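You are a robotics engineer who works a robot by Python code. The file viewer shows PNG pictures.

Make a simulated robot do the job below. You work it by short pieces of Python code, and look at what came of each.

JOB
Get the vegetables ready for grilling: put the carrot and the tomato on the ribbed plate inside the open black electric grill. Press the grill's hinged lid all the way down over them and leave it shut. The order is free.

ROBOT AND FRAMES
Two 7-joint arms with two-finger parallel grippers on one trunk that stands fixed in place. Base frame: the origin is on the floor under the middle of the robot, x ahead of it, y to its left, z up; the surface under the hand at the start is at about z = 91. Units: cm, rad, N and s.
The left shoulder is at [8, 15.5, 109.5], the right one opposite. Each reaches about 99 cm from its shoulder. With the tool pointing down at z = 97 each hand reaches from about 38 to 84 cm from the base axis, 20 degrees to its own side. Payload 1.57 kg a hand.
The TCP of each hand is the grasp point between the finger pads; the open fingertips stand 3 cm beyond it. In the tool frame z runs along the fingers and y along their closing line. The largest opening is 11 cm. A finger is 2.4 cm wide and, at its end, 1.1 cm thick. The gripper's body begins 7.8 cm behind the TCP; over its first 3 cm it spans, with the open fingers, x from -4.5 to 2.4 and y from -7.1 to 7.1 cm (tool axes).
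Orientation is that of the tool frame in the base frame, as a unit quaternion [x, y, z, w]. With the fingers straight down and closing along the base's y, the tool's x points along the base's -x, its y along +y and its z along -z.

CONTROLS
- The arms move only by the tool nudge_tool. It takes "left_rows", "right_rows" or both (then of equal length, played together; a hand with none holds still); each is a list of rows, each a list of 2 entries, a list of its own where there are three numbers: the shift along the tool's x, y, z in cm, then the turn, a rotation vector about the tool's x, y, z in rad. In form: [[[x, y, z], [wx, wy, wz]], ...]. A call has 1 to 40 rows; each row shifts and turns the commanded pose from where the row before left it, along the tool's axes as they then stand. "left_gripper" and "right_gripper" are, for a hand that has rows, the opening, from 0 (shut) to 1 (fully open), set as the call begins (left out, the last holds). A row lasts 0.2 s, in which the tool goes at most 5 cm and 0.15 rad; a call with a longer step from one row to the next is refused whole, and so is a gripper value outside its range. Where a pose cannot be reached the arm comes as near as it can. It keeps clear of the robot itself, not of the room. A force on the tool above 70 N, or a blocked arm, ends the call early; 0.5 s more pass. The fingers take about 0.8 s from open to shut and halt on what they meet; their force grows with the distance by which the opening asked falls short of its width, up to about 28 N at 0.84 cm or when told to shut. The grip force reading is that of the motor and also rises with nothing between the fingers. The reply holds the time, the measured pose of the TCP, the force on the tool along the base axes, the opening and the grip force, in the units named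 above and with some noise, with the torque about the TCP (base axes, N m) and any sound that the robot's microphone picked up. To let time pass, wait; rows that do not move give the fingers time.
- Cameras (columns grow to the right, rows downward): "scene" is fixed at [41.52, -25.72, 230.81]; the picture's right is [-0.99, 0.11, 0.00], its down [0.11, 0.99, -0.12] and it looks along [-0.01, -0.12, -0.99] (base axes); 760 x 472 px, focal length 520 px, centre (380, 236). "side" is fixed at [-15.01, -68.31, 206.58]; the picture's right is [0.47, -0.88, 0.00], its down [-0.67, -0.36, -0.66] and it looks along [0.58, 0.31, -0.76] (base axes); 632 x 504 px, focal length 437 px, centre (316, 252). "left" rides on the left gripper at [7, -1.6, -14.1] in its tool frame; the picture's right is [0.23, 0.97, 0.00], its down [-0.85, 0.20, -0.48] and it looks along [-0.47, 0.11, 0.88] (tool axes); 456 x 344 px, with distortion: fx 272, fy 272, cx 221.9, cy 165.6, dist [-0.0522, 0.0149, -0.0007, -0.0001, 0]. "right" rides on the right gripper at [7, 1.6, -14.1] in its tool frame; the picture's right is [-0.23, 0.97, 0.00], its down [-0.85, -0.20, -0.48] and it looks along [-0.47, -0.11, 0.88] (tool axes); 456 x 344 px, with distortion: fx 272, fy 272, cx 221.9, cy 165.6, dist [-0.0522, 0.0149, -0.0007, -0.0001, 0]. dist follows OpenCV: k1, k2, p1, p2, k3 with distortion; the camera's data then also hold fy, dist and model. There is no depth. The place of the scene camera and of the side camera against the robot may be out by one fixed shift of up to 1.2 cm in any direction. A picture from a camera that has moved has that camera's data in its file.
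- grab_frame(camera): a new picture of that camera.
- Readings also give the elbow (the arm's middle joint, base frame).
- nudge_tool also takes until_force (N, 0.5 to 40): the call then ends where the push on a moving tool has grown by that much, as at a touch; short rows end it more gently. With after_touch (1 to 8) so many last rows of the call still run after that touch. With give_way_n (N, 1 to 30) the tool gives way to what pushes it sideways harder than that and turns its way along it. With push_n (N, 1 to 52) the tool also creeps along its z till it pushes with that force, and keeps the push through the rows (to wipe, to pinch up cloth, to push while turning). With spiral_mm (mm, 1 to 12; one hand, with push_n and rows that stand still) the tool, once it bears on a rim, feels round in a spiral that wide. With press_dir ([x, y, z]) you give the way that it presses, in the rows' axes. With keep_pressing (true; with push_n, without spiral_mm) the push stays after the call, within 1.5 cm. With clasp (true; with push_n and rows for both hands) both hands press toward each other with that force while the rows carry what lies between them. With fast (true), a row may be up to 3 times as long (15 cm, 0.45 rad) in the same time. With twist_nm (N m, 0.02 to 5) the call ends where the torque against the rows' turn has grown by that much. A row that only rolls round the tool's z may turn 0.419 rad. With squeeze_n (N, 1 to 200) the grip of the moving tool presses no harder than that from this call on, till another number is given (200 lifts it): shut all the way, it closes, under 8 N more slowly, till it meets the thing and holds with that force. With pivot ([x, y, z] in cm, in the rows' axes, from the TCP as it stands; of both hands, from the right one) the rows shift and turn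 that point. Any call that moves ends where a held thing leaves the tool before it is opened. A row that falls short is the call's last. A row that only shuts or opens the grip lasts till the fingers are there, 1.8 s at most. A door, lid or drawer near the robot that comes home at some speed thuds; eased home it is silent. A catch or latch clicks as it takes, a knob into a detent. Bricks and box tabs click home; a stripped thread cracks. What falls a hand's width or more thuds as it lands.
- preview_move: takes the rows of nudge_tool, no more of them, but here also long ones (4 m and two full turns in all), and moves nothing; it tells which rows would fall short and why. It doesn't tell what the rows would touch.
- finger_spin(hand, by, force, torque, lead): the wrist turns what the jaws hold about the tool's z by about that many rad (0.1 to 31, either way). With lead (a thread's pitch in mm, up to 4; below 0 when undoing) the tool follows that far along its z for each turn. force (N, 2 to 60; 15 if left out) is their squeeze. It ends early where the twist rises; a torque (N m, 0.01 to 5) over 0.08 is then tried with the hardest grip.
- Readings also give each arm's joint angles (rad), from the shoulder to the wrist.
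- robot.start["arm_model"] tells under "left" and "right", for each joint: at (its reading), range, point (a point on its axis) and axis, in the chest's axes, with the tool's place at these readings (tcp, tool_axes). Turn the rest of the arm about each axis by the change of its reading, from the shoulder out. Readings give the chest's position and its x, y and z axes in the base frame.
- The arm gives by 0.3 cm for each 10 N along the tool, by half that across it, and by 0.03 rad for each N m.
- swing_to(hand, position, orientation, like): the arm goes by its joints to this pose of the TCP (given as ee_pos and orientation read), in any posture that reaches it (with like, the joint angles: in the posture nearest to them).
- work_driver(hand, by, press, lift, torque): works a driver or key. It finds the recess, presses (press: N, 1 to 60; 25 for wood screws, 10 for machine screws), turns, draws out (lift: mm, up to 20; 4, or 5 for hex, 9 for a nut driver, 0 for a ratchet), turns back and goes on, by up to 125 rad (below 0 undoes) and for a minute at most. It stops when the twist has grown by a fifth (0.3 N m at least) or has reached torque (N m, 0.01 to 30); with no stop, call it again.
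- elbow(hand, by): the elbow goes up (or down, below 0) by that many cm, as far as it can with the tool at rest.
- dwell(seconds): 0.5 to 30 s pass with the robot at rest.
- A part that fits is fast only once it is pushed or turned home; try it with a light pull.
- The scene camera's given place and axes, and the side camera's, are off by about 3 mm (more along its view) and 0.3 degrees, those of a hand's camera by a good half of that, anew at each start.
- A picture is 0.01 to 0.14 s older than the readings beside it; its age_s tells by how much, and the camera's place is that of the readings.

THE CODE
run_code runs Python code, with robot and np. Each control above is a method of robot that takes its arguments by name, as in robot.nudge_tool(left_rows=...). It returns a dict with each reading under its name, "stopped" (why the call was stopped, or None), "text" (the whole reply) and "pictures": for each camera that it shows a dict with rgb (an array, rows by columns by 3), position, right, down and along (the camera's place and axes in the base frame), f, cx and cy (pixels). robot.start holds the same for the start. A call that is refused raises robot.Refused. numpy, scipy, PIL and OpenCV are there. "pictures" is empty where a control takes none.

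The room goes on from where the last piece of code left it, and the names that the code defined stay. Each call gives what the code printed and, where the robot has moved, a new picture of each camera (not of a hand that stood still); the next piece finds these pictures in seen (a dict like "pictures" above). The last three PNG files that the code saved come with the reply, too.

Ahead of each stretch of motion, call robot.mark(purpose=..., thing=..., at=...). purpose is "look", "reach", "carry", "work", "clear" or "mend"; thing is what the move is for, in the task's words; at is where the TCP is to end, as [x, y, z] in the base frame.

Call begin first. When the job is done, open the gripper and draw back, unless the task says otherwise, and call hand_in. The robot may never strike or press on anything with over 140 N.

Request:
begin()

```text
The code runs in /workdir/runs/start0.
time: 0.0
left_ee_pos: [49.49, 15.42, 134.1]
left_orientation: [-0.001, 1.0, 0.0, -0.001]
left_ft_force: [-0.3, -0.3, -0.1]
left_ft_torque: [0.0, -0.02, 0.04]
left_gripper_width: 11.0
left_grasp_force: 0.0
left_joint angles: [-0.176, 0.115, 0.012, 1.283, -0.162, 1.772, 0.159]
left_elbow: [16.11, 20.07, 147.69]
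right_ee_pos: [9.1, -59.9, 134.02]
right_orientation: [0.001, 1.0, 0.0, -0.002]
right_ft_force: [-0.1, 0.2, 0.4]
right_ft_torque: [0.01, 0.0, 0.01]
right_gripper_width: 10.99
right_grasp_force: 0.0
right_joint angles: [1.44, 0.026, -0.113, 1.173, 0.002, 1.782, -1.553]
right_elbow: [8.2, -26.62, 147.25]
chest position: [8.24, -0.1, 109.5]
chest axes: [[1.0, 0.0, -0.0019], [0.0, 1.0, 0.0008], [0.0019, -0.0008, 1.0]]
at 0 s; pictures: scene, right, left, side
```

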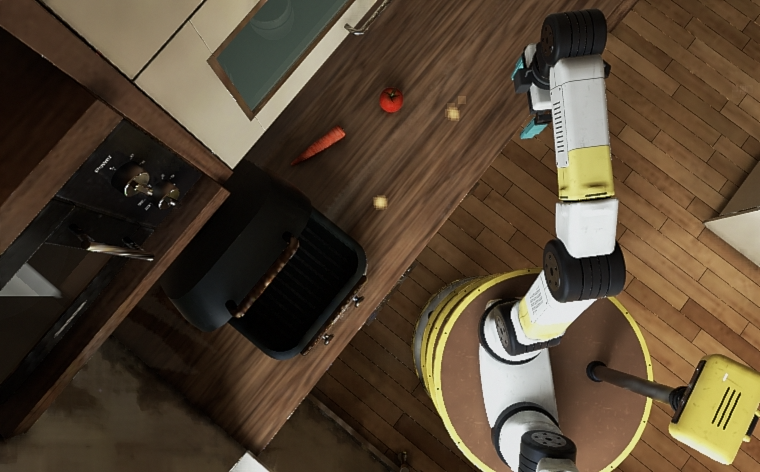

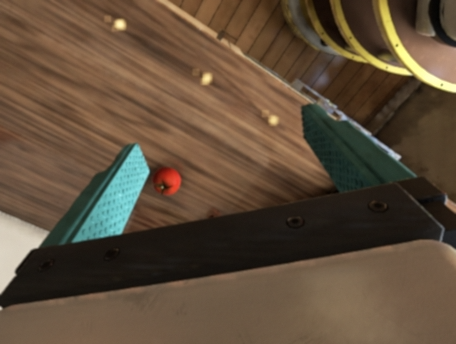

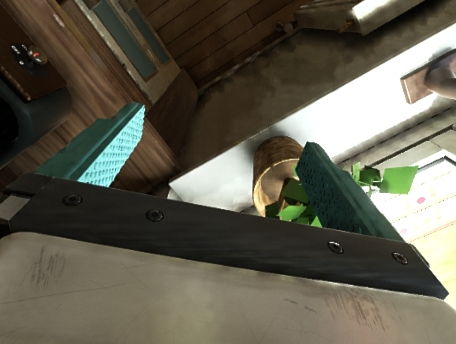

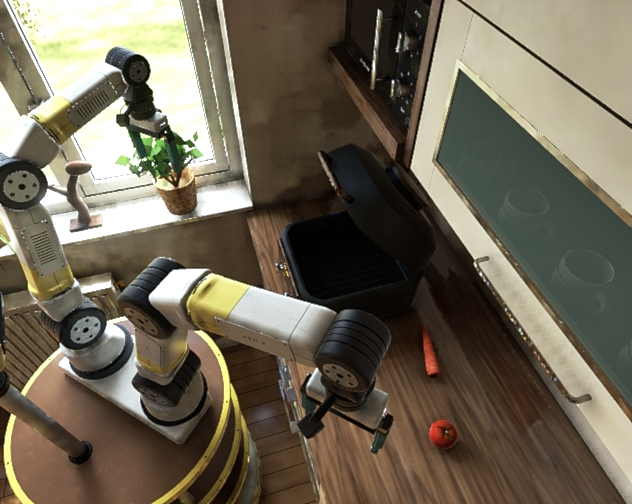

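```python
import cv2, json
from PIL import Image
S=robot.start
print(S.keys())
for k,v in S['pictures'].items():
    print(k,{a:(b if a!='rgb' else b.shape) for a,b in v.items()})
print(S['arm_model'])
def crop(p,box,sc,name,gam=1.0,grid=20):
    im=p['rgb'] if isinstance(p,dict) else p
    x0,y0,x1,y1=box
    c=(255*(im[y0:y1,x0:x1]/255.)**gam).astype(np.uint8)
    c=cv2.resize(c,None,fx=sc,fy=sc,interpolation=cv2.INTER_CUBIC)
    if grid:
        for x in range((x0//grid+1)*grid,x1,grid):
            X=int((x-x0+.5)*sc); cv2.line(c,(X,0),(X,8),(0,255,255),1); cv2.putText(c,str(x),(X-12,20),0,.4,(0,255,255),1)
        for y in range((y0//grid+1)*grid,y1,grid):
            Y=int((y-y0+.5)*sc); cv2.line(c,(0,Y),(8,Y),(0,255,255),1); cv2.putText(c,str(y),(10,Y+4),0,.4,(0,255,255),1)
    Image.fromarray(c).save(name)
P=S['pictures']
crop(P['scene'],(140,140,400,380),4,'a.png',0.5)
crop(P['side'],(250,120,470,340),4.5,'b.png',0.5)
```

```text
dict_keys(['stopped', 'text', 'time', 'left_ee_pos', 'left_orientation', 'left_ft_force', 'left_ft_torque', 'left_gripper_width', 'left_grasp_force', 'left_joint angles', 'left_elbow', 'right_ee_pos', 'right_orientation', 'right_ft_force', 'right_ft_torque', 'right_gripper_width', 'right_grasp_force', 'right_joint angles', 'right_elbow', 'chest position', 'chest axes', 'pictures', 'arm_model'])
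scene {'position': array([ 41.52, -25.72, 230.81]), 'right': array([-0.994,  0.109,  0.   ]), 'down': array([ 0.1082,  0.9869, -0.1193]), 'along': array([-0.013 , -0.1186, -0.9929]), 'f': 519.9, 'cx': 380.0, 'cy': 236.0, 'age_s': 0.126, 'rgb': (472, 760, 3)}
right {'position': array([  2.15, -58.26, 148.15]), 'right': array([0.2254, 0.9742, 0.0024]), 'down': array([ 0.8556, -0.1992,  0.4778]), 'along': array([ 0.4659, -0.1056, -0.8785]), 'f': 272.0, 'cx': 221.9, 'cy': 165.6, 'fy': 272.0, 'dist': array([-0.0522,  0.0149, -0.0007, -0.0001,  0.    ]), 'model': 'radial', 'age_s': 0.133, 'rgb': (344, 456, 3)}
left {'position': array([ 42.5 ,  13.82, 148.21]), 'right': array([-2.295e-01,  9.733e-01, -1.000e-04]), 'down': array([0.8548, 0.2017, 0.4781]), 'along': array([ 0.4653,  0.1097, -0.8783]), 'f': 272.0, 'cx': 221.9, 'cy': 165.6, 'fy': 272.0, 'dist': array([-0.0522,  0.0149, -0.0007, -0.0001,  0.    ]), 'model': 'radial', 'age_s': 0.101, 'rgb': (344, 456, 3)}
side {'position': array([-15.01, -68.31, 206.58]), 'right': array([ 0.4732, -0.881 ,  0.    ]), 'down': array([-0.6654, -0.3574, -0.6554]), 'along': array([ 0.5774,  0.3101, -0.7553]), 'f': 436.7, 'cx': 316.0, 'cy': 252.0, 'age_s': 0.125, 'rgb': (504, 632, 3)}
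{'left': {'at': [-0.17593, 0.11519, 0.01292, 1.28212, -0.16197, 1.77133, 0.15848], 'range': [[-2.25147, 2.25147], [-1.46608, 2.05949], [-2.56563, 2.56563], [0.03491, 2.56563], [-2.86234, 2.86234], [-2.00713, 2.00713], [-3.00197, 3.00197]], 'point': [[-0.18, 13.18, -14.79], [-0.2, 15.58, 0.01], [1.11, 17.22, 11.59], [7.92, 20.26, 38.29], [18.03, 19.28, 44.26], [40.9, 15.63, 49.03], [40.92, 15.62, 42.03]], 'axis': [[-0.0018, 0.1601, 0.9871], [0.1753, 0.9719, -0.1573], [-0.1113, -0.1392, -0.984], [0.1879, 0.9693, -0.1583], [-0.9672, 0.1545, -0.2018], [0.1578, 0.9875, -0.0003], [-0.0026, 0.0008, 1.0]], 'slides': [False, False, False, False, False, False, False], 'tcp': [40.96, 15.61, 24.74], 'tool_axes': [[-1.0, 0.0, -0.0026], [0.0, 1.0, -0.0008], [0.0026, -0.0008, -1.0]]}, 'right': {'at': [1.44025, 0.02688, -0.11327, 1.17356, 0.00105, 1.78128, -1.55317], 'range': [[-2.25147, 2.25147], [-1.46608, 2.05949], [-2.56563, 2.56563], [0.03491, 2.56563], [-2.86234, 2.86234], [-2.00713, 2.00713], [-3.00197, 3.00197]], 'point': [[-0.18, -13.04, -14.77], [-0.2, -15.41, 0.04], [-0.18, -17.59, 11.6], [-0.07, -26.45, 37.87], [0.1, -36.52, 43.97], [0.49, -59.65, 48.93], [0.51, -59.65, 41.93]], 'axis': [[0.0018, 0.1585, -0.9873], [0.9914, 0.1285, 0.0225], [0.0017, -0.1849, 0.9828], [0.9998, 0.0175, 0.0016], [0.0167, -0.9776, 0.2097], [0.9998, 0.0177, 0.0026], [0.0026, -0.0008, -1.0]], 'slides': [False, False, False, False, False, False, False], 'tcp': [0.56, -59.67, 24.63], 'tool_axes': [[-1.0, 0.0, -0.0026], [0.0, 1.0, -0.0008], [0.0026, -0.0008, -1.0]]}}
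at 0 s; pictures: a.png, b.png
```

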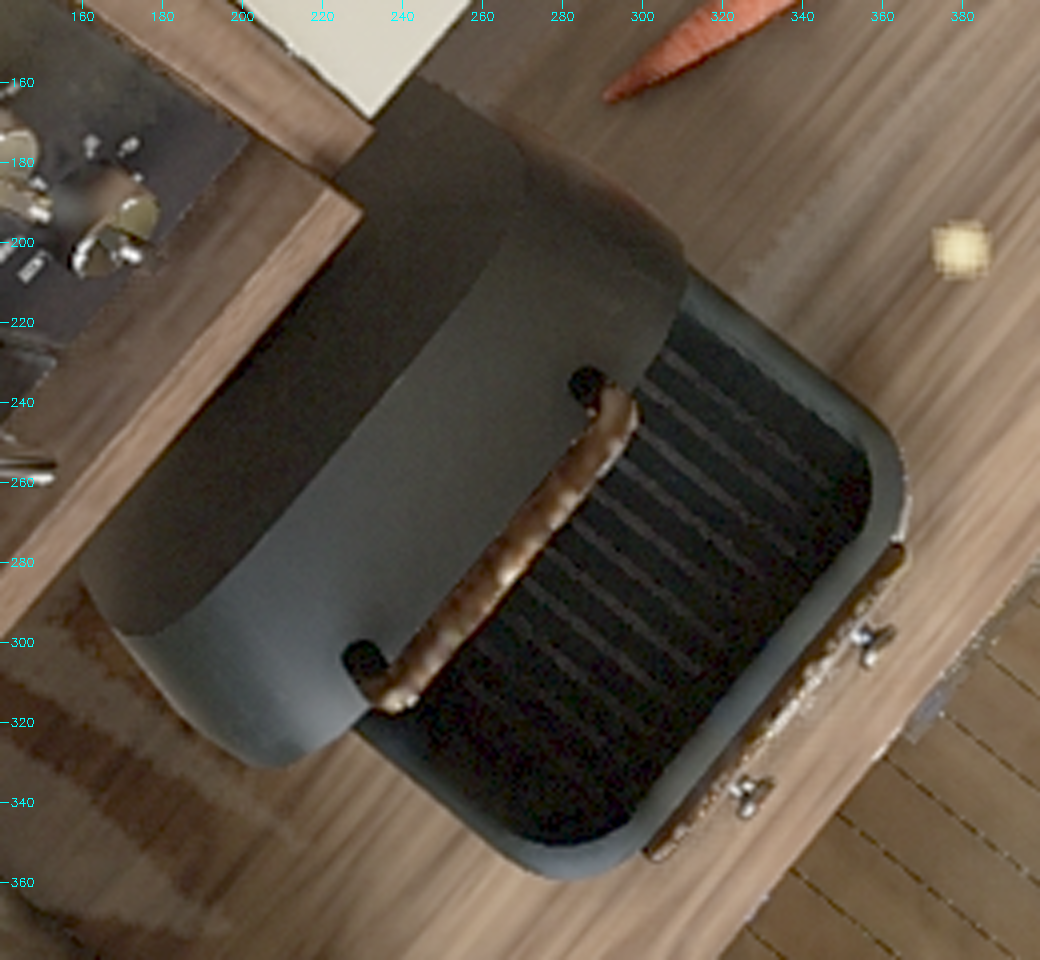

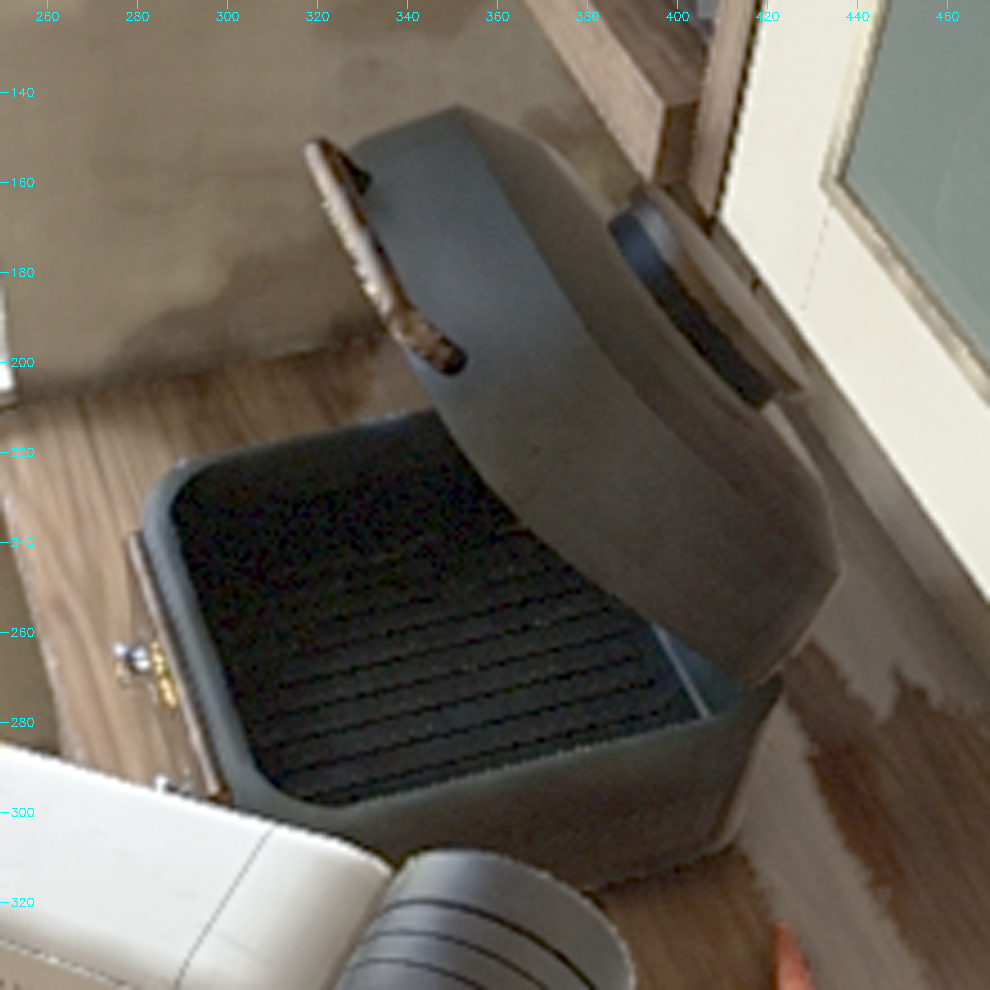

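```python
from scipy.spatial.transform import Rotation as Rot
np.set_printoptions(precision=2,suppress=True)
def avg(cam,n=8):
    ims=[]
    for i in range(n):
        r=robot.grab_frame(camera=cam); p=r['pictures'][cam]; ims.append(p['rgb'].astype(float))
    p=dict(p); p['rgb']=np.mean(ims,0); return p
A={c:avg(c) for c in ['scene','side','right','left']}
def ray(p,u,v):
    if 'dist' in p:
        K=np.array([[p['f'],0,p['cx']],[0,p['fy'],p['cy']],[0,0,1.]])
        x,y=cv2.undistortPoints(np.array([[[u,v]]],float),K,np.array(p['dist']))[0,0]
    else: x,y=(u-p['cx'])/p['f'],(v-p['cy'])/p['f']
    d=p['along']+x*p['right']+y*p['down']; return np.array(p['position']),d/np.linalg.norm(d)
def onz(p,u,v,z):
    o,d=ray(p,u,v); return o+d*(z-o[2])/d[2]
def tri(*obs):
    M=np.zeros((3,3));b=np.zeros(3);R=[ray(*o) for o in obs]
    for o,d in R:
        Q=np.eye(3)-np.outer(d,d);M+=Q;b+=Q@o
    X=np.linalg.solve(M,b)
    return X,np.array([np.linalg.norm(np.cross(X-o,d)) for o,d in R])
def proj(p,X):
    X=np.atleast_2d(X)-p['position']
    c=np.stack([X@p['right'],X@p['down'],X@p['along']],1)
    x=c[:,0]/c[:,2];y=c[:,1]/c[:,2]
    if 'dist' in p:
        k=p['dist'];r2=x*x+y*y;s=1+k[0]*r2+k[1]*r2*r2
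        x,y=x*s+2*k[2]*x*y+k[3]*(r2+2*x*x),y*s+k[2]*(r2+2*y*y)+2*k[3]*x*y
    return np.stack([p['cx']+p['f']*x,p['cy']+p['f']*y],1)
crop(A['scene'],(270,60,480,230),5,'a.png',0.7)
crop(A['side'],(380,310,500,470),6,'b.png',0.7)
crop(A['side'],(250,120,470,340),4.5,'c.png',0.45)
sc,sd=A['scene'],A['side']
print('tomato',tri((sc,391,100),(sd,443,434),(A['right'],167,181)))
print('carrot tip',tri((sc,290.5,164.5),(sd,423,325)))
print('carrot top',tri((sc,343,131),(sd,433,376)))
print('handle L',tri((sc,235,314),(sd,320,153)))
print('handle R',tri((sc,296,240),(sd,340,192)))
print('post R',tri((sc,286,236),(sd,350,199)))
print('post L',tri((sc,230,304),(sd,329,159)))
print('knob L',tri((sc,327,338),(sd,279,266)))
```

```text
tomato (array([ 32.68, -78.78,  93.55]), array([0.36, 0.39, 0.51]))
carrot tip (array([ 61.58, -64.  ,  93.07]), array([0.27, 0.27]))
carrot top (array([ 46.56, -71.62,  94.14]), array([0.04, 0.04]))
handle L (array([ 66.94, -25.66, 138.82]), array([0.18, 0.18]))
handle R (array([ 54.97, -37.28, 139.76]), array([0.26, 0.26]))
post R (array([ 57.32, -38.78, 136.34]), array([0.12, 0.12]))
post L (array([ 68.3 , -27.56, 136.7 ]), array([0.14, 0.14]))
knob L (array([ 55.49, -17.44, 100.61]), array([0.11, 0.11]))
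at 0 s; pictures: a.png, b.png, c.png
```

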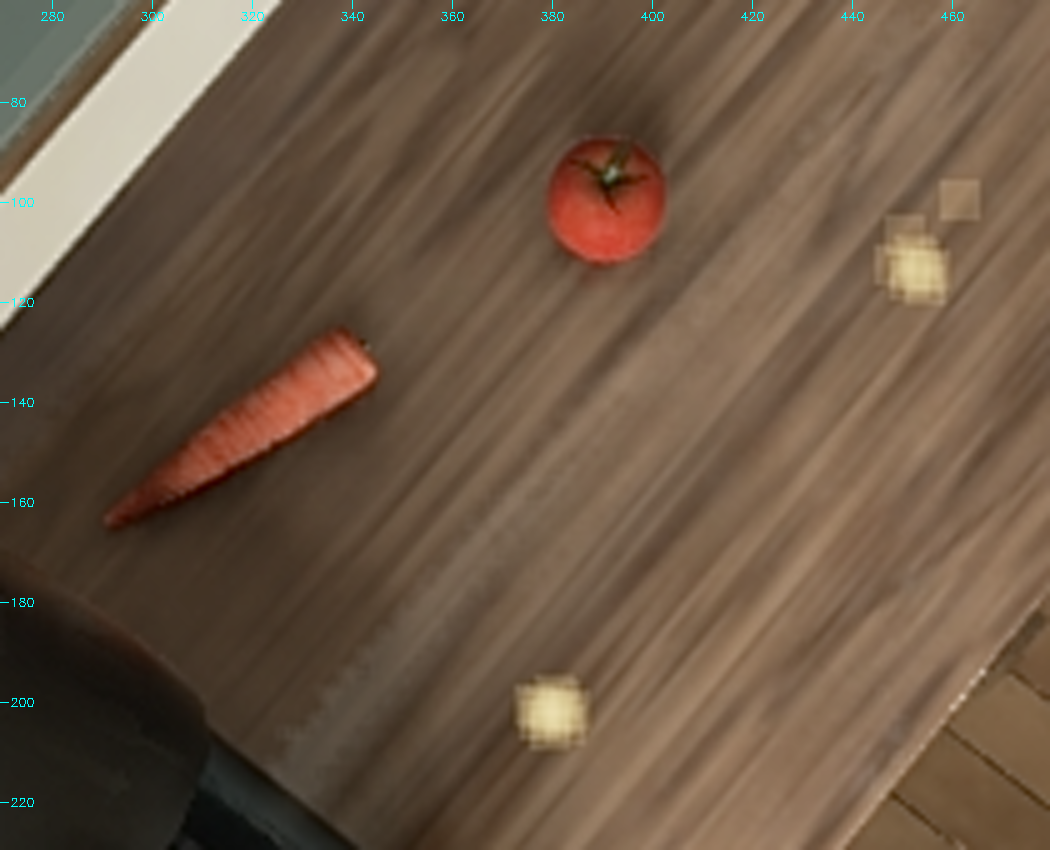

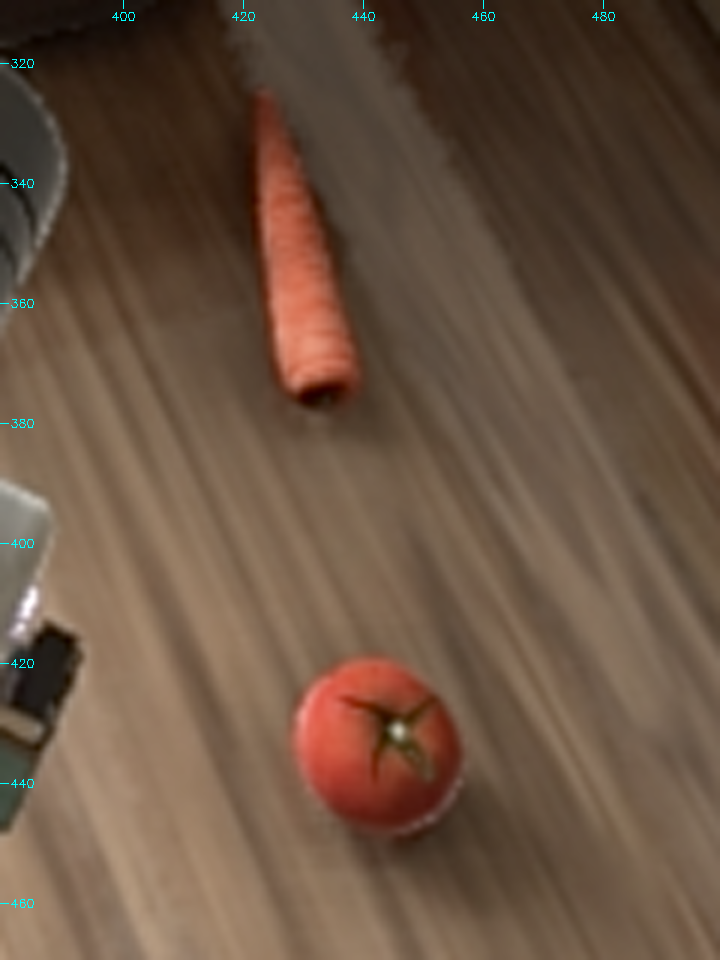

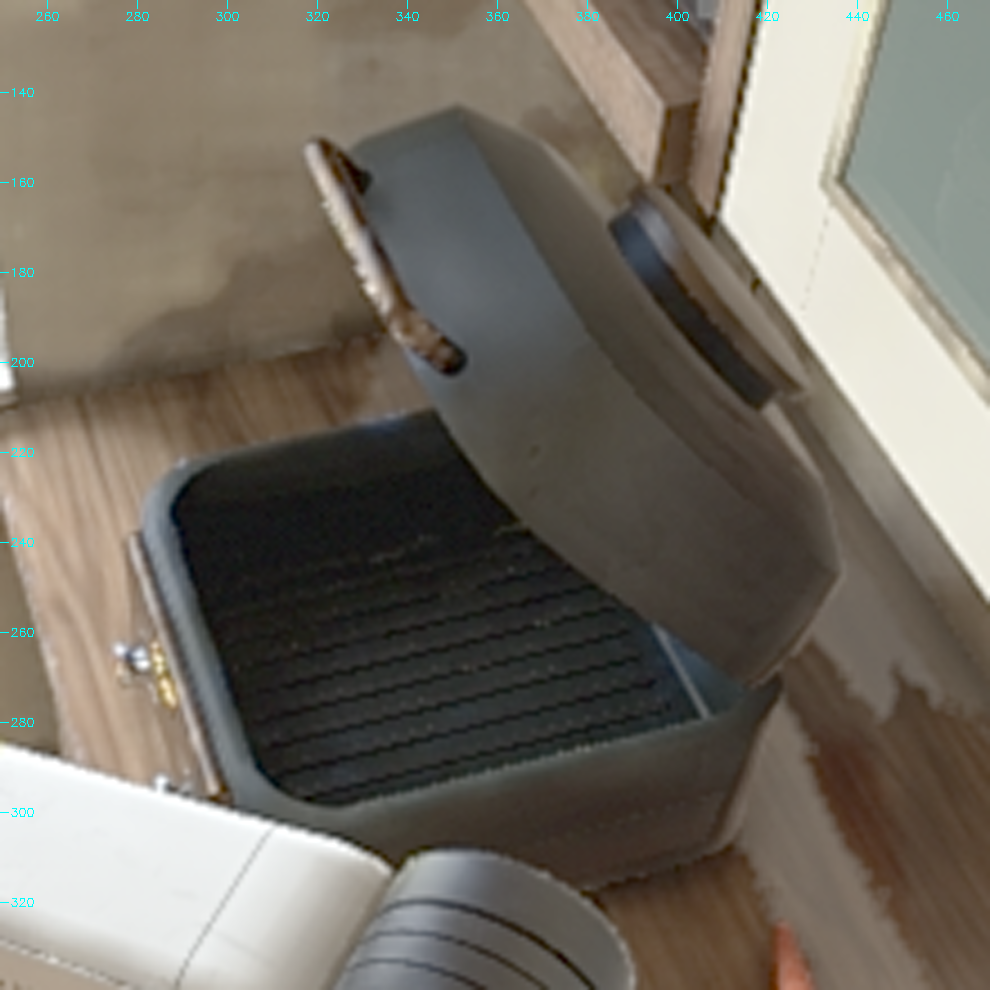

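```python
print('stem',tri((sc,391.3,94.5),(sd,445.7,431.5)))
print('tomato',tri((sc,390.8,99.5),(sd,442.5,433.8)))
print('carrot top',tri((sc,342.5,128.7),(sd,432.5,377)))
print('panel L top',tri((sc,302,353),(sd,279.5,238.5)))
print('panel R top',tri((sc,364,276),(sd,297.5,296)))
e1=onz(sc,262,452,91.5);e2=onz(sc,480,177,91.5);print(e1,e2,np.degrees(np.arctan2(*(e1-e2)[[1,0]])))
e1=onz(sd,247,213,91.5);e2=onz(sd,320,495,91.5);print(e1,e2,np.degrees(np.arctan2(*(e1-e2)[[1,0]])))
a=onz(sc,302,353,105);b=onz(sc,364,276,105);print(a,b,np.degrees(np.arctan2(*(a-b)[[1,0]])))
th=np.radians(45)
U=np.array([np.cos(th),np.sin(th),0]);W=np.array([np.sin(th),-np.cos(th),0]);Z=np.array([0,0,1.])
def G(X): X=np.array(X); return np.array([X@U,X@W,X[2]])
def B(u,w,z): return u*U+w*W+z*Z
def ortho(p,z,ur=(-5,45),wr=(45,95),s=12,gam=.45):
    uu,ww=np.meshgrid(np.arange(ur[1],ur[0],-1/s),np.arange(wr[1],wr[0],-1/s))
    X=uu.reshape(-1,1)*U+ww.reshape(-1,1)*W+z*Z
    q=proj(p,X).reshape(uu.shape+(2,)).astype(np.float32)
    im=cv2.remap((255*(p['rgb']/255.)**gam).astype(np.uint8),q[...,0],q[...,1],cv2.INTER_CUBIC)
    for u in range(ur[0],ur[1],5):
        for w in range(wr[0],wr[1],5):
            cv2.circle(im,(int((ur[1]-u)*s),int((wr[1]-w)*s)),1,(0,255,255),-1)
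        cv2.putText(im,str(u),(int((ur[1]-u)*s)-8,12),0,.4,(0,255,255),1)
    for w in range(wr[0],wr[1],5): cv2.putText(im,str(w),(2,int((wr[1]-w)*s)+4),0,.4,(0,255,255),1)
    return im
Image.fromarray(np.hstack([ortho(sc,107),ortho(sd,107)])).save('a.png')
Image.fromarray(np.hstack([ortho(sc,99),ortho(sd,99)])).save('b.png')
crop(A['left'],(0,0,160,200),5,'c.png',.45)
```

```text
stem (array([ 32.51, -79.  ,  97.33]), array([0.22, 0.22]))
tomato (array([ 32.66, -78.66,  94.8 ]), array([0.17, 0.17]))
carrot top (array([ 46.43, -71.91,  94.21]), array([0.43, 0.43]))
panel L top (array([ 60.88, -14.94, 106.87]), array([0.23, 0.23]))
panel R top (array([ 44.46, -31.04, 107.41]), array([0.43, 0.43]))
[75.94  9.92 91.5 ] [ 10.73 -55.54  91.5 ] 45.108134407963995
[77.82 11.17 91.5 ] [  6.72 -57.71  91.5 ] 44.09072315427879
[ 61.32 -14.97 105.  ] [ 44.77 -31.5  105.  ] 44.97261117500531
at 0 s; pictures: a.png, b.png, c.png
```

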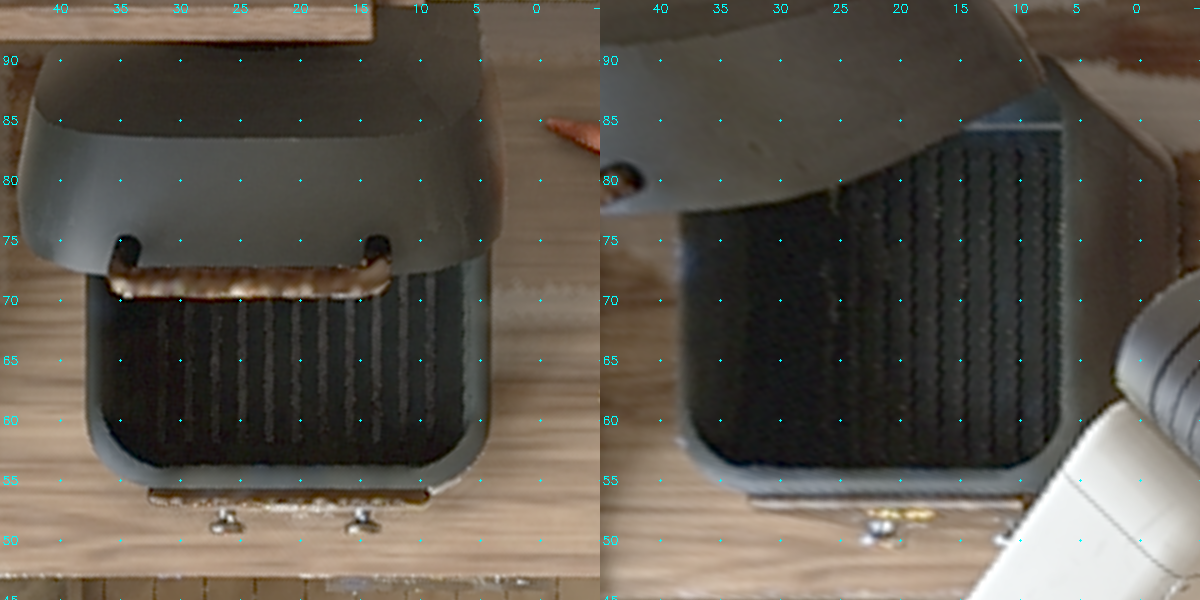

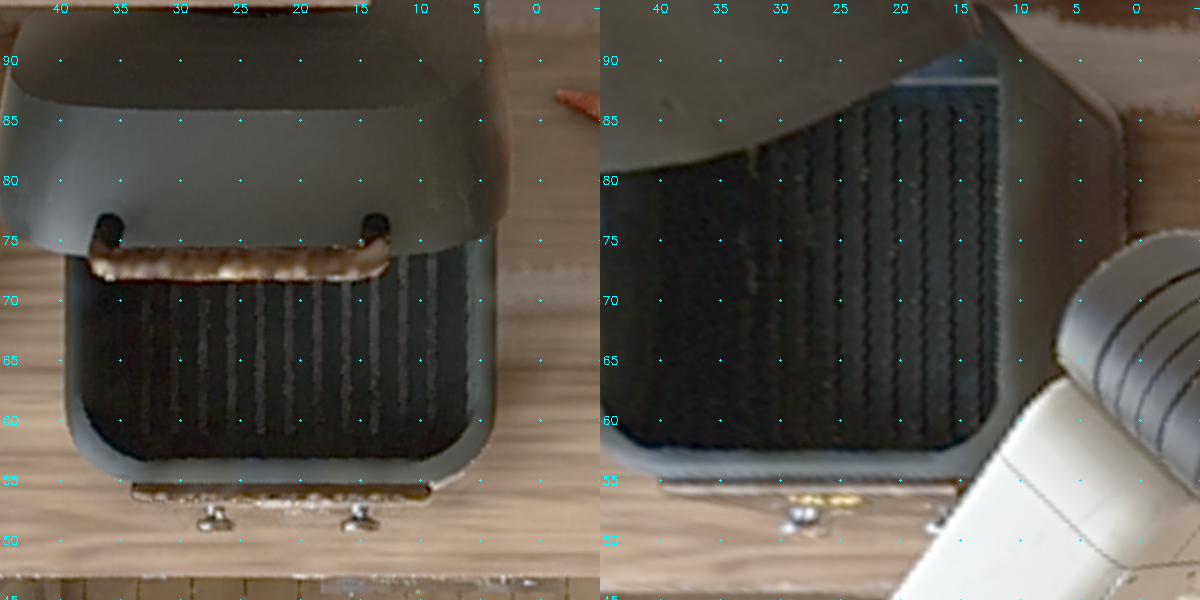

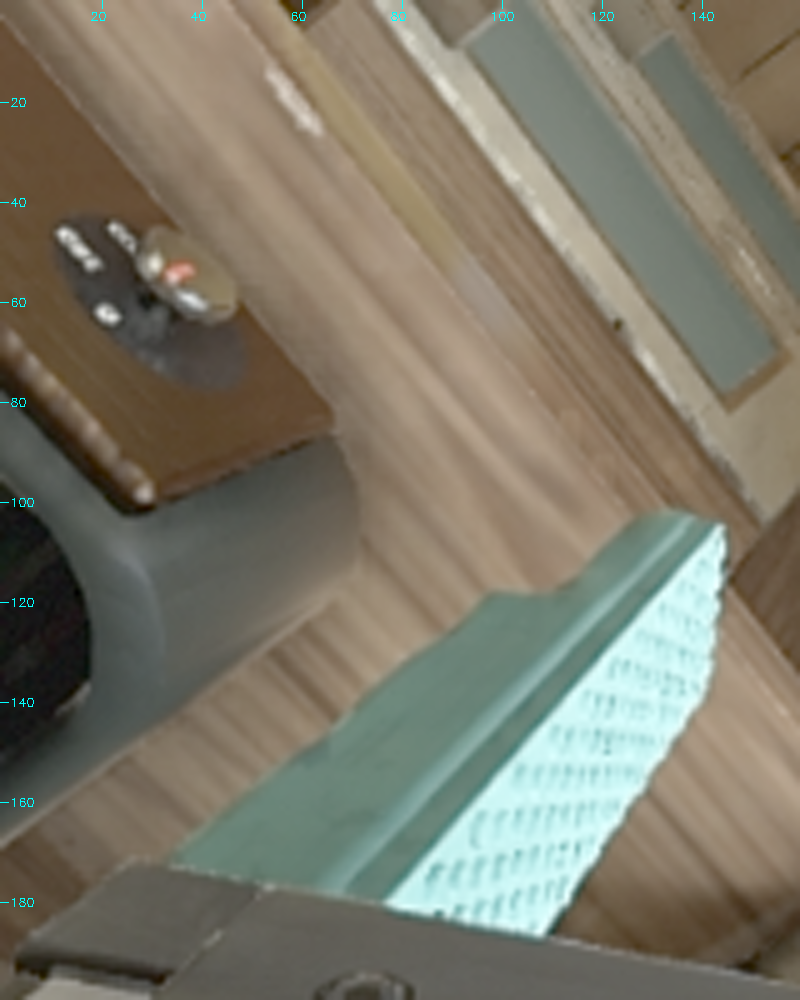

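```python
for n,a,b in [('cab corner',(233,169),(410,167)),('shelf corner top',(222,186),(397,143)),('shelf corner bot',(230,193),(396,162)),('cab handle',(355,32),(478,270)),('glass corner',(251,121),(433,160))]:
    X,e=tri((sc,*a),(sd,*b));print(n,G(X),e)
from scipy.interpolate import CubicSpline, PchipInterpolator
from scipy.spatial.transform import RotationSpline
R0=Rot.from_quat([0,1,0,0])
def ori(head,tilt):
    return Rot.from_euler('z',head,degrees=True)*Rot.from_euler('y',-tilt,degrees=True)*R0
last=dict(S)
def pose(h): return np.array(last[h+'_ee_pos']),Rot.from_quat(last[h+'_orientation'])
def path(wps,vmax=4.0,wmax=0.12,ramp=2.5,n=None):
    Ps=np.array([w[0] for w in wps],float);Rs=Rot.concatenate([w[1] for w in wps])
    d=[max(np.linalg.norm(Ps[i+1]-Ps[i])/vmax,(Rs[i].inv()*Rs[i+1]).magnitude()/wmax,1e-3) for i in range(len(Ps)-1)]
    t=np.r_[0,np.cumsum(d)]
    M=np.stack([U,W,Z])
    fp=PchipInterpolator(t,Ps@M.T)
    rv=np.array([(Rs[i]*Rs[0].inv()).as_rotvec() for i in range(len(Ps))]);fr=PchipInterpolator(t,rv)
    tt=np.linspace(0,t[-1],600);pp=fp(tt);rr=Rot.from_rotvec(fr(tt))
    ds=np.maximum(np.linalg.norm(np.diff(pp,axis=0),axis=1)/vmax,(rr[:-1].inv()*rr[1:]).magnitude()/wmax)+1e-9
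    s=np.r_[0,np.cumsum(ds)]
    def prof(N):
        k=np.arange(N)+.5; return np.minimum(1,np.minimum(k,N-k)/ramp)
    N=1
    while prof(N).sum()<s[-1]: N+=1
    if n: N=n
    v=prof(N);si=np.r_[0,np.cumsum(v)]/v.sum()*s[-1];ti=np.interp(si,s,tt)
    return [(fp(x)@M,Rot.from_rotvec(fr(x))*Rs[0]) for x in ti]
def rows(ps):
    return [[a[1].inv().apply(b[0]-a[0]).tolist(),(a[1].inv()*b[1]).as_rotvec().tolist()] for a,b in zip(ps[:-1],ps[1:])]
def rep(r,h):
    global last
    last.update({k:v for k,v in r.items()})
    p,R=pose(h)
    print('t',r['time'],'stopped',r['stopped'],'| pos',p,'G',G(p),'z',G(R.apply([0,0,1])),'F',r[h+'_ft_force'],'T',r[h+'_ft_torque'],'w',r[h+'_gripper_width'],'gf',r[h+'_grasp_force'],'elbowG',G(r[h+'_elbow']),'q',r[h+'_joint angles'])
    for l in r['text'].splitlines():
        if not l.startswith(('left_','right_','chest','time')): print('   ',l)
def go(h,wps,grip=None,vmax=4.0,wmax=.12,ramp=2.5,**kw):
    rw=rows(path([pose(h)]+wps,vmax,wmax,ramp))
    a={h+'_rows':rw}
    if grip is not None:a[h+'_gripper']=grip
    r=robot.nudge_tool(**a,**kw);rep(r,h);return r
Rt=ori(-45,20);zt=Rt.apply([0,0,1]);print(G(zt),G(Rt.apply([1,0,0])))
T=np.array([32.7,-78.7,94.3])
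C=np.array([51.7,-69.1,94.3]);Rc=ori(27,20);zc=Rc.apply([0,0,1])
seq=[pose('right'),(T-12*zt,Rt),(T,Rt),(B(-28,74,108),Rt),(B(-5,63,115),Rt),(B(26,64,114),Rt),(B(26,67,102),Rt),(B(24,63,114),Rt),(B(-3,63,115),ori(-20,20)),(C-12*zc,Rc),(C,Rc),(C+[-5,5,14],Rc),(B(-5,62,115),ori(-35,20)),(B(15,63,114),Rt),(B(15,67,102),Rt)]
print(robot.preview_move(right_rows=rows(seq))['text'])
crop(sc,(490,0,630,160),6,'a.png',.6)
crop(sd,(280,300,410,460),6,'b.png',.6)
crop(sd,(80,40,210,190),6,'c.png',.6)
```

```text
cab corner [  9.79  80.27 145.52] [0.02 0.02]
shelf corner top [ 13.06  77.96 150.16] [0.11 0.11]
shelf corner bot [ 13.2   78.37 144.77] [0.1 0.1]
cab handle [-21.34  78.95 146.68] [0.24 0.24]
glass corner [  2.33  80.41 152.76] [0.11 0.11]
[ 0.    0.34 -0.94] [ 0.   -0.94 -0.34]
every row is in reach
at 0 s; pictures: scene, side, a.png, b.png, c.png
```

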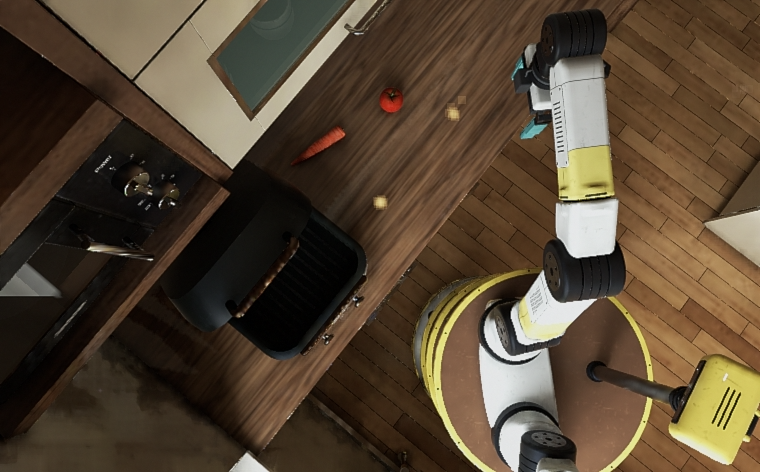

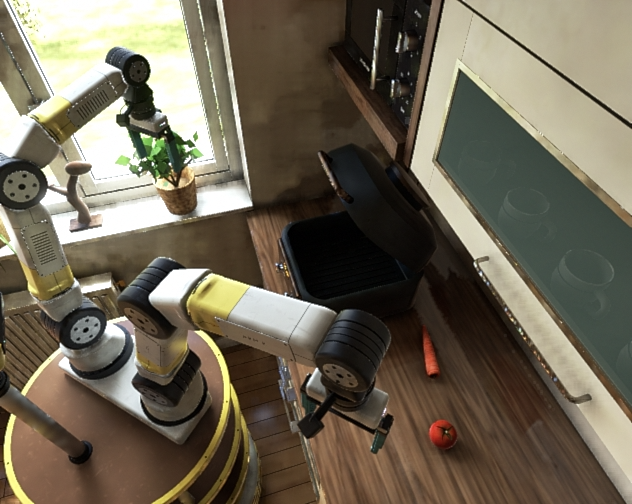

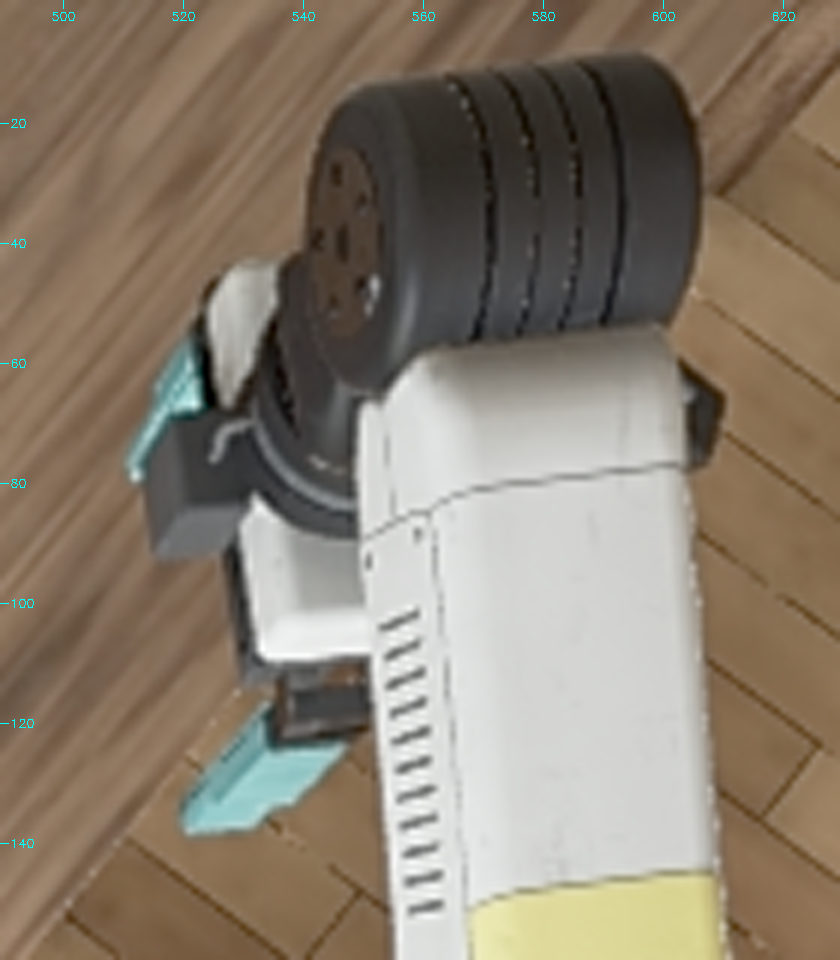

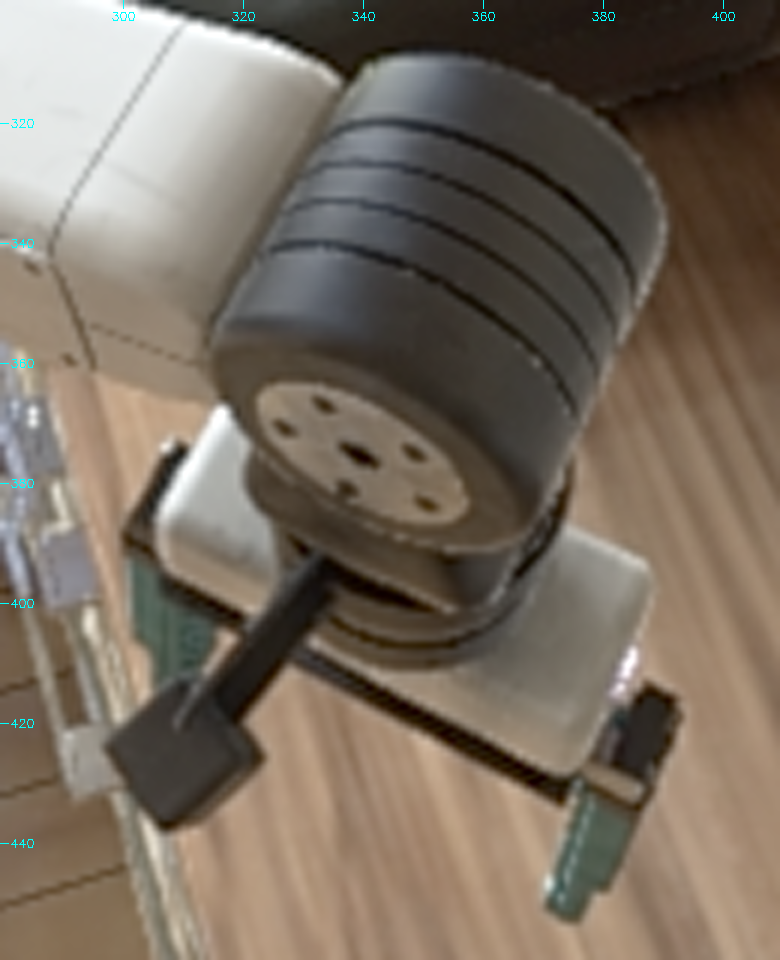

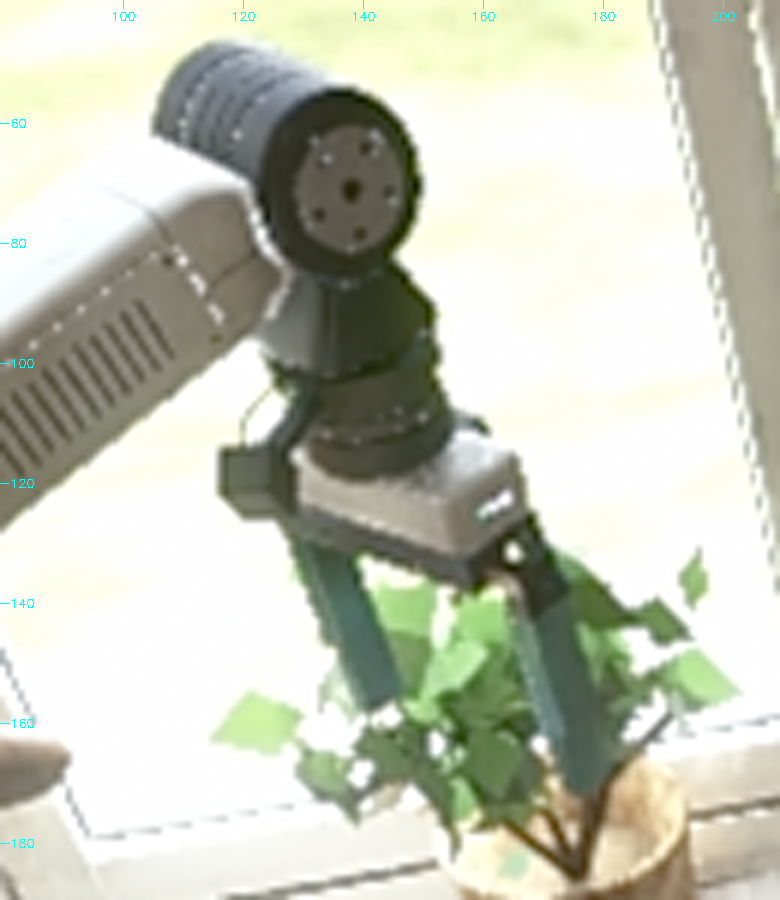

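```python
robot.mark(purpose='reach',thing='tomato',at=[32.7,-78.7,95.0])
r=go('right',[(T-20*zt,Rt),(T-10*zt,Rt)])
H1=avg('right',4)
crop(H1,(0,0,456,344),2.5,'a.png',.8)
print(proj(H1,T))
```

```text
t 3.9 stopped None | pos [ 30.22 -76.19 103.7 ] G [-32.51  75.24 103.7 ] z [ 0.    0.34 -0.94] F [0.0, 1.3, 0.3] T [0.01, 0.01, -0.04] w 10.99 gf 0.0 elbowG [-18.14  37.82 140.01] q [1.248, 0.428, -0.026, 1.497, 0.192, 0.761, -0.616]
    right joints allow a turn about the tool's z of: [4.014, -3.142]
[[218.73 108.04]]
at 4 s; pictures: scene, right, side, a.png
```

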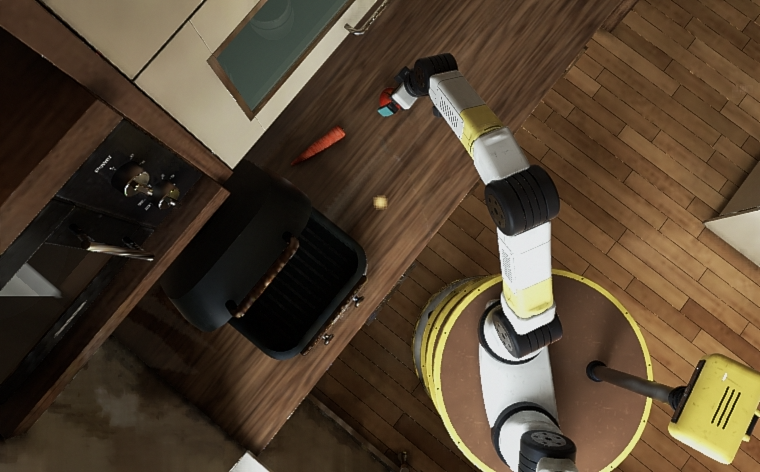

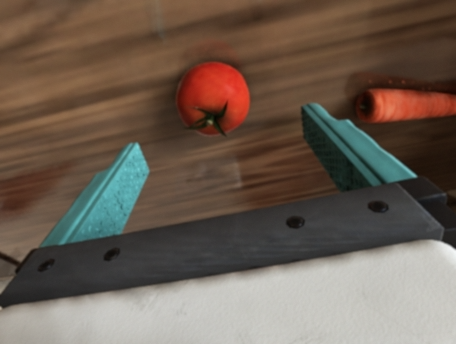

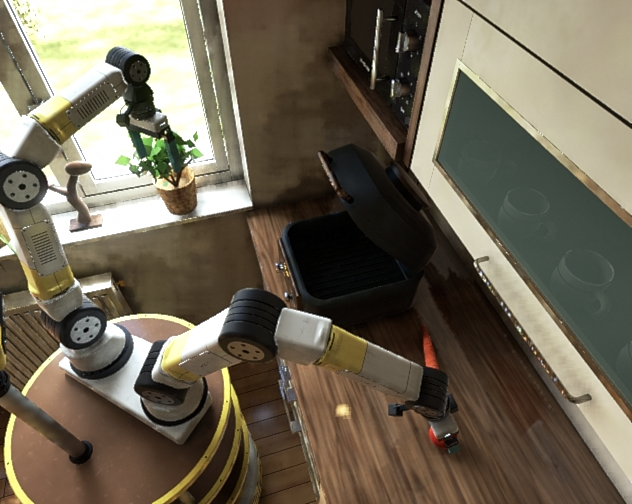

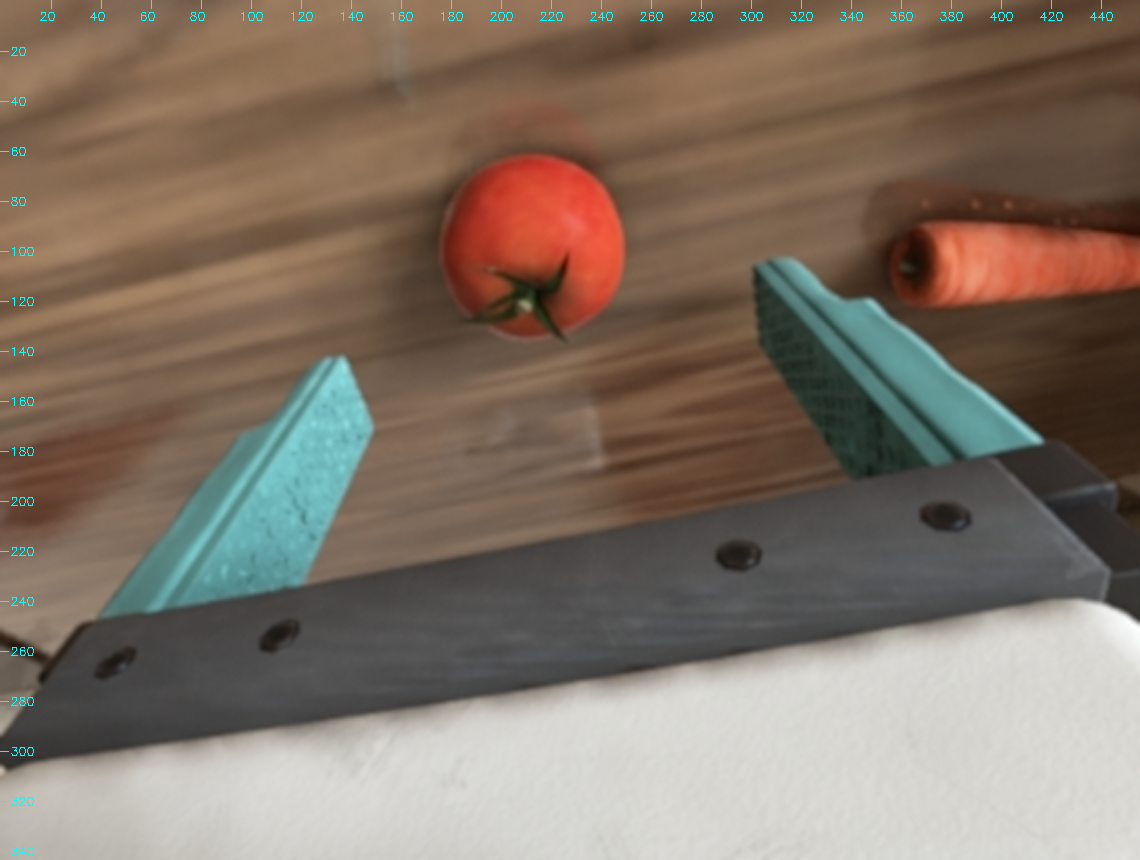

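```python
from scipy.optimize import least_squares
crop(A['right'],(140,155,200,210),12,'a.png',.8,grid=10)
def redc(p,c,rad):
    im=p['rgb'];m=(im[...,0]>2.0*im[...,1])&(im[...,0]>70)
    yy,xx=np.mgrid[:m.shape[0],:m.shape[1]];m&=(xx-c[0])**2+(yy-c[1])**2<rad**2
    hull=cv2.convexHull(np.stack([xx[m],yy[m]],1).astype(np.int32));return cv2.fitEllipse(hull)
print(redc(A['right'],(167,181),18),redc(H1,(213,98),39),redc(sc,(391,100),14),redc(sd,(442,434),17))
obs={'tom':[(sc,390.8,99.5),(sd,442.5,433.8),(H1,212.5,98),(A['right'],*redc(A['right'],(167,181),18)[0])],
'stem':[(sc,391.3,94.5),(sd,445.7,431.5),(H1,209.7,121.5)],
'ctop':[(sc,342.5,128.7),(sd,432.5,377),(H1,361.5,106.3)],
'pan':[(sc,302.5,353),(sd,279.5,238.5),(A['left'],28.5,98.5)]}
def shifted(p,s): q=dict(p);q['position']=p['position']+s;return q
def res(x):
    out=[]
    for i,(k,ob) in enumerate(obs.items()):
        X=x[6+3*i:9+3*i]
        for p,u,v in ob:
            q=shifted(p,x[:3]) if p is sc else shifted(p,x[3:6]) if p is sd else p
            out+=list(proj(q,X)[0]-[u,v])
    return np.r_[out,(x[:3]-x[3:6])/.7,x[:6]/1.5]
x0=np.r_[np.zeros(6),np.concatenate([tri(*o)[0] for o in obs.values()])]
o=least_squares(res,x0);print(o.x.reshape(-1,3),o.fun)
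p,R=pose('right')
for y in(-5.5,5.5):
    print([proj(H1,p+R.apply([x,y,3]))[0] for x in(-1.2,1.2)])
```

```text
((166.728271484375, 180.3922119140625), (27.716964721679688, 29.399194717407227), 80.56521606445312) ((213.27684020996094, 97.42431640625), (73.4046859741211, 74.27442169189453), 59.14797592163086) ((390.9538269042969, 101.21031951904297), (22.967823028564453, 24.727947235107422), 70.74053192138672) ((441.55023193359375, 432.2744445800781), (26.28937530517578, 27.430355072021484), 95.35413360595703)
[[ -0.69   0.56  -0.37]
 [ -0.76  -0.15  -0.62]
 [ 32.06 -78.61  93.32]
 [ 31.81 -79.    96.43]
 [ 45.87 -71.95  93.03]
 [ 60.53 -14.35 105.07]] [-0.25  0.35 -0.61  0.09  0.1   0.18 -0.65 -0.24  0.26 -0.51  0.17 -0.23
  0.09 -0.17  0.46  0.16  1.06 -0.16  0.14 -0.23 -0.34  0.39 -0.34  0.8
 -0.28  0.13  0.11  1.01  0.35 -0.46  0.37 -0.25 -0.51 -0.1  -0.41]
[array([148.03, 168.08]), array([135.72, 138.15])]
[array([300.87, 135.9 ]), array([297.31, 101.93])]
at 4 s; pictures: a.png
```

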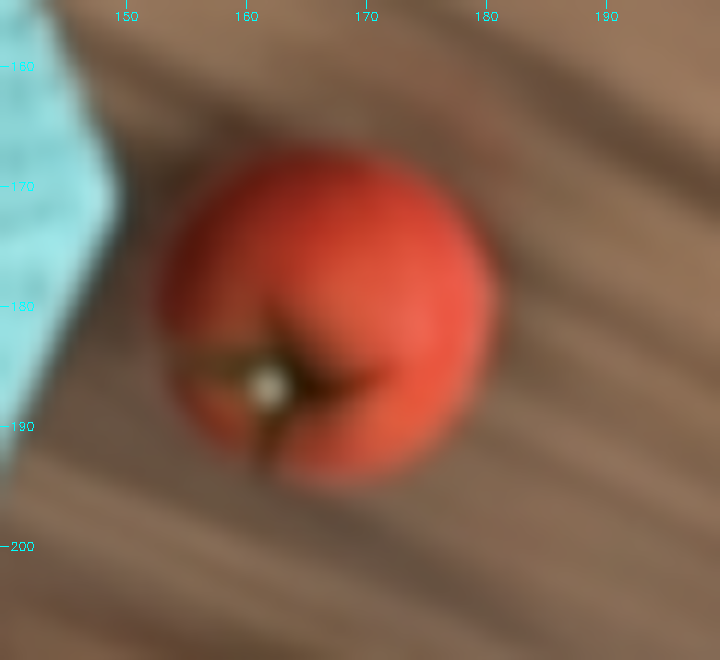

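```python
obs['stem'].append((A['right'],161.8,186.6))
o=least_squares(res,x0);print(o.x.reshape(-1,3))
sc2,sd2=shifted(sc,o.x[:3]),shifted(sd,o.x[3:6]);SH=o.x[:6].copy()
def patch(p,z,ur,wr,s=5):
    uu,ww=np.meshgrid(np.arange(ur[1],ur[0],-1/s),np.arange(wr[1],wr[0],-1/s))
    X=uu.reshape(-1,1)*U+ww.reshape(-1,1)*W+z*Z
    q=proj(p,X).reshape(uu.shape+(2,)).astype(np.float32)
    g=cv2.remap(np.log(p['rgb'].mean(2)+5).astype(np.float32),q[...,0],q[...,1],cv2.INTER_LINEAR)
    g=cv2.GaussianBlur(g,(0,0),1)-cv2.GaussianBlur(g,(0,0),5);return (g-g.mean())/g.std()
for nm,a,b in [('r-h1',A['right'],H1),('sc-h1',sc2,H1),('sd-h1',sd2,H1),('sc-r',sc2,A['right']),('sd-r',sd2,A['right']),('sc-sd',sc2,sd2)]:
    zs=np.arange(88,94,.1)
    c=[(patch(a,z,(-48,-25),(69,74))*patch(b,z,(-48,-25),(69,74))).mean() for z in zs]
    print(nm,zs[np.argmax(c)].round(2),max(c))
```

```text
[[ -0.7    0.56  -0.37]
 [ -0.77  -0.14  -0.61]
 [ 32.05 -78.6   93.34]
 [ 31.8  -78.99  96.44]
 [ 45.86 -71.95  93.04]
 [ 60.53 -14.34 105.08]]
r-h1 88.0 0.2006437
sc-h1 91.7 0.021944093
sd-h1 93.9 0.050446656
sc-r 91.0 0.9498072
sd-r 91.7 0.1838203
sc-sd 91.6 0.17747988
at 4 s; pictures: none, as the robot has not moved
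```

```python
T=np.array([32.05,-78.6,93.45])
gT=T-1.55*zt
robot.mark(purpose='reach',thing='tomato',at=gT.tolist())
r=go('right',[(gT,Rt)],vmax=3,ramp=2)
def grip(h,g,**kw):
    r=robot.nudge_tool(**{h+'_rows':[[[0,0,0],[0,0,0]]],h+'_gripper':g},**kw);rep(r,h);return r
r=grip('right',0,squeeze_n=12)
```

```text
t 5.4 stopped None | pos [ 31.67 -78.29  94.92] G [-32.97  77.75  94.92] z [ 0.    0.34 -0.94] F [0.7, -0.2, -0.3] T [-0.01, 0.0, 0.0] w 10.99 gf 0.0 elbowG [-19.76  42.4  135.79] q [1.253, 0.59, -0.012, 1.475, 0.215, 0.625, -0.646]
    right joints allow a turn about the tool's z of: [4.189, -3.142]
t 8.9 stopped None | pos [ 31.73 -78.27  94.95] G [-32.91  77.78  94.95] z [-0.    0.34 -0.94] F [0.3, 0.0, 0.5] T [0.0, 0.01, 0.01] w 6.03 gf 9.7 elbowG [-19.66  42.11 135.92] q [1.244, 0.588, -0.021, 1.475, 0.208, 0.623, -0.637]
    right joints allow a turn about the tool's z of: [4.189, -3.142]
at 9 s; pictures: scene, right, side
```

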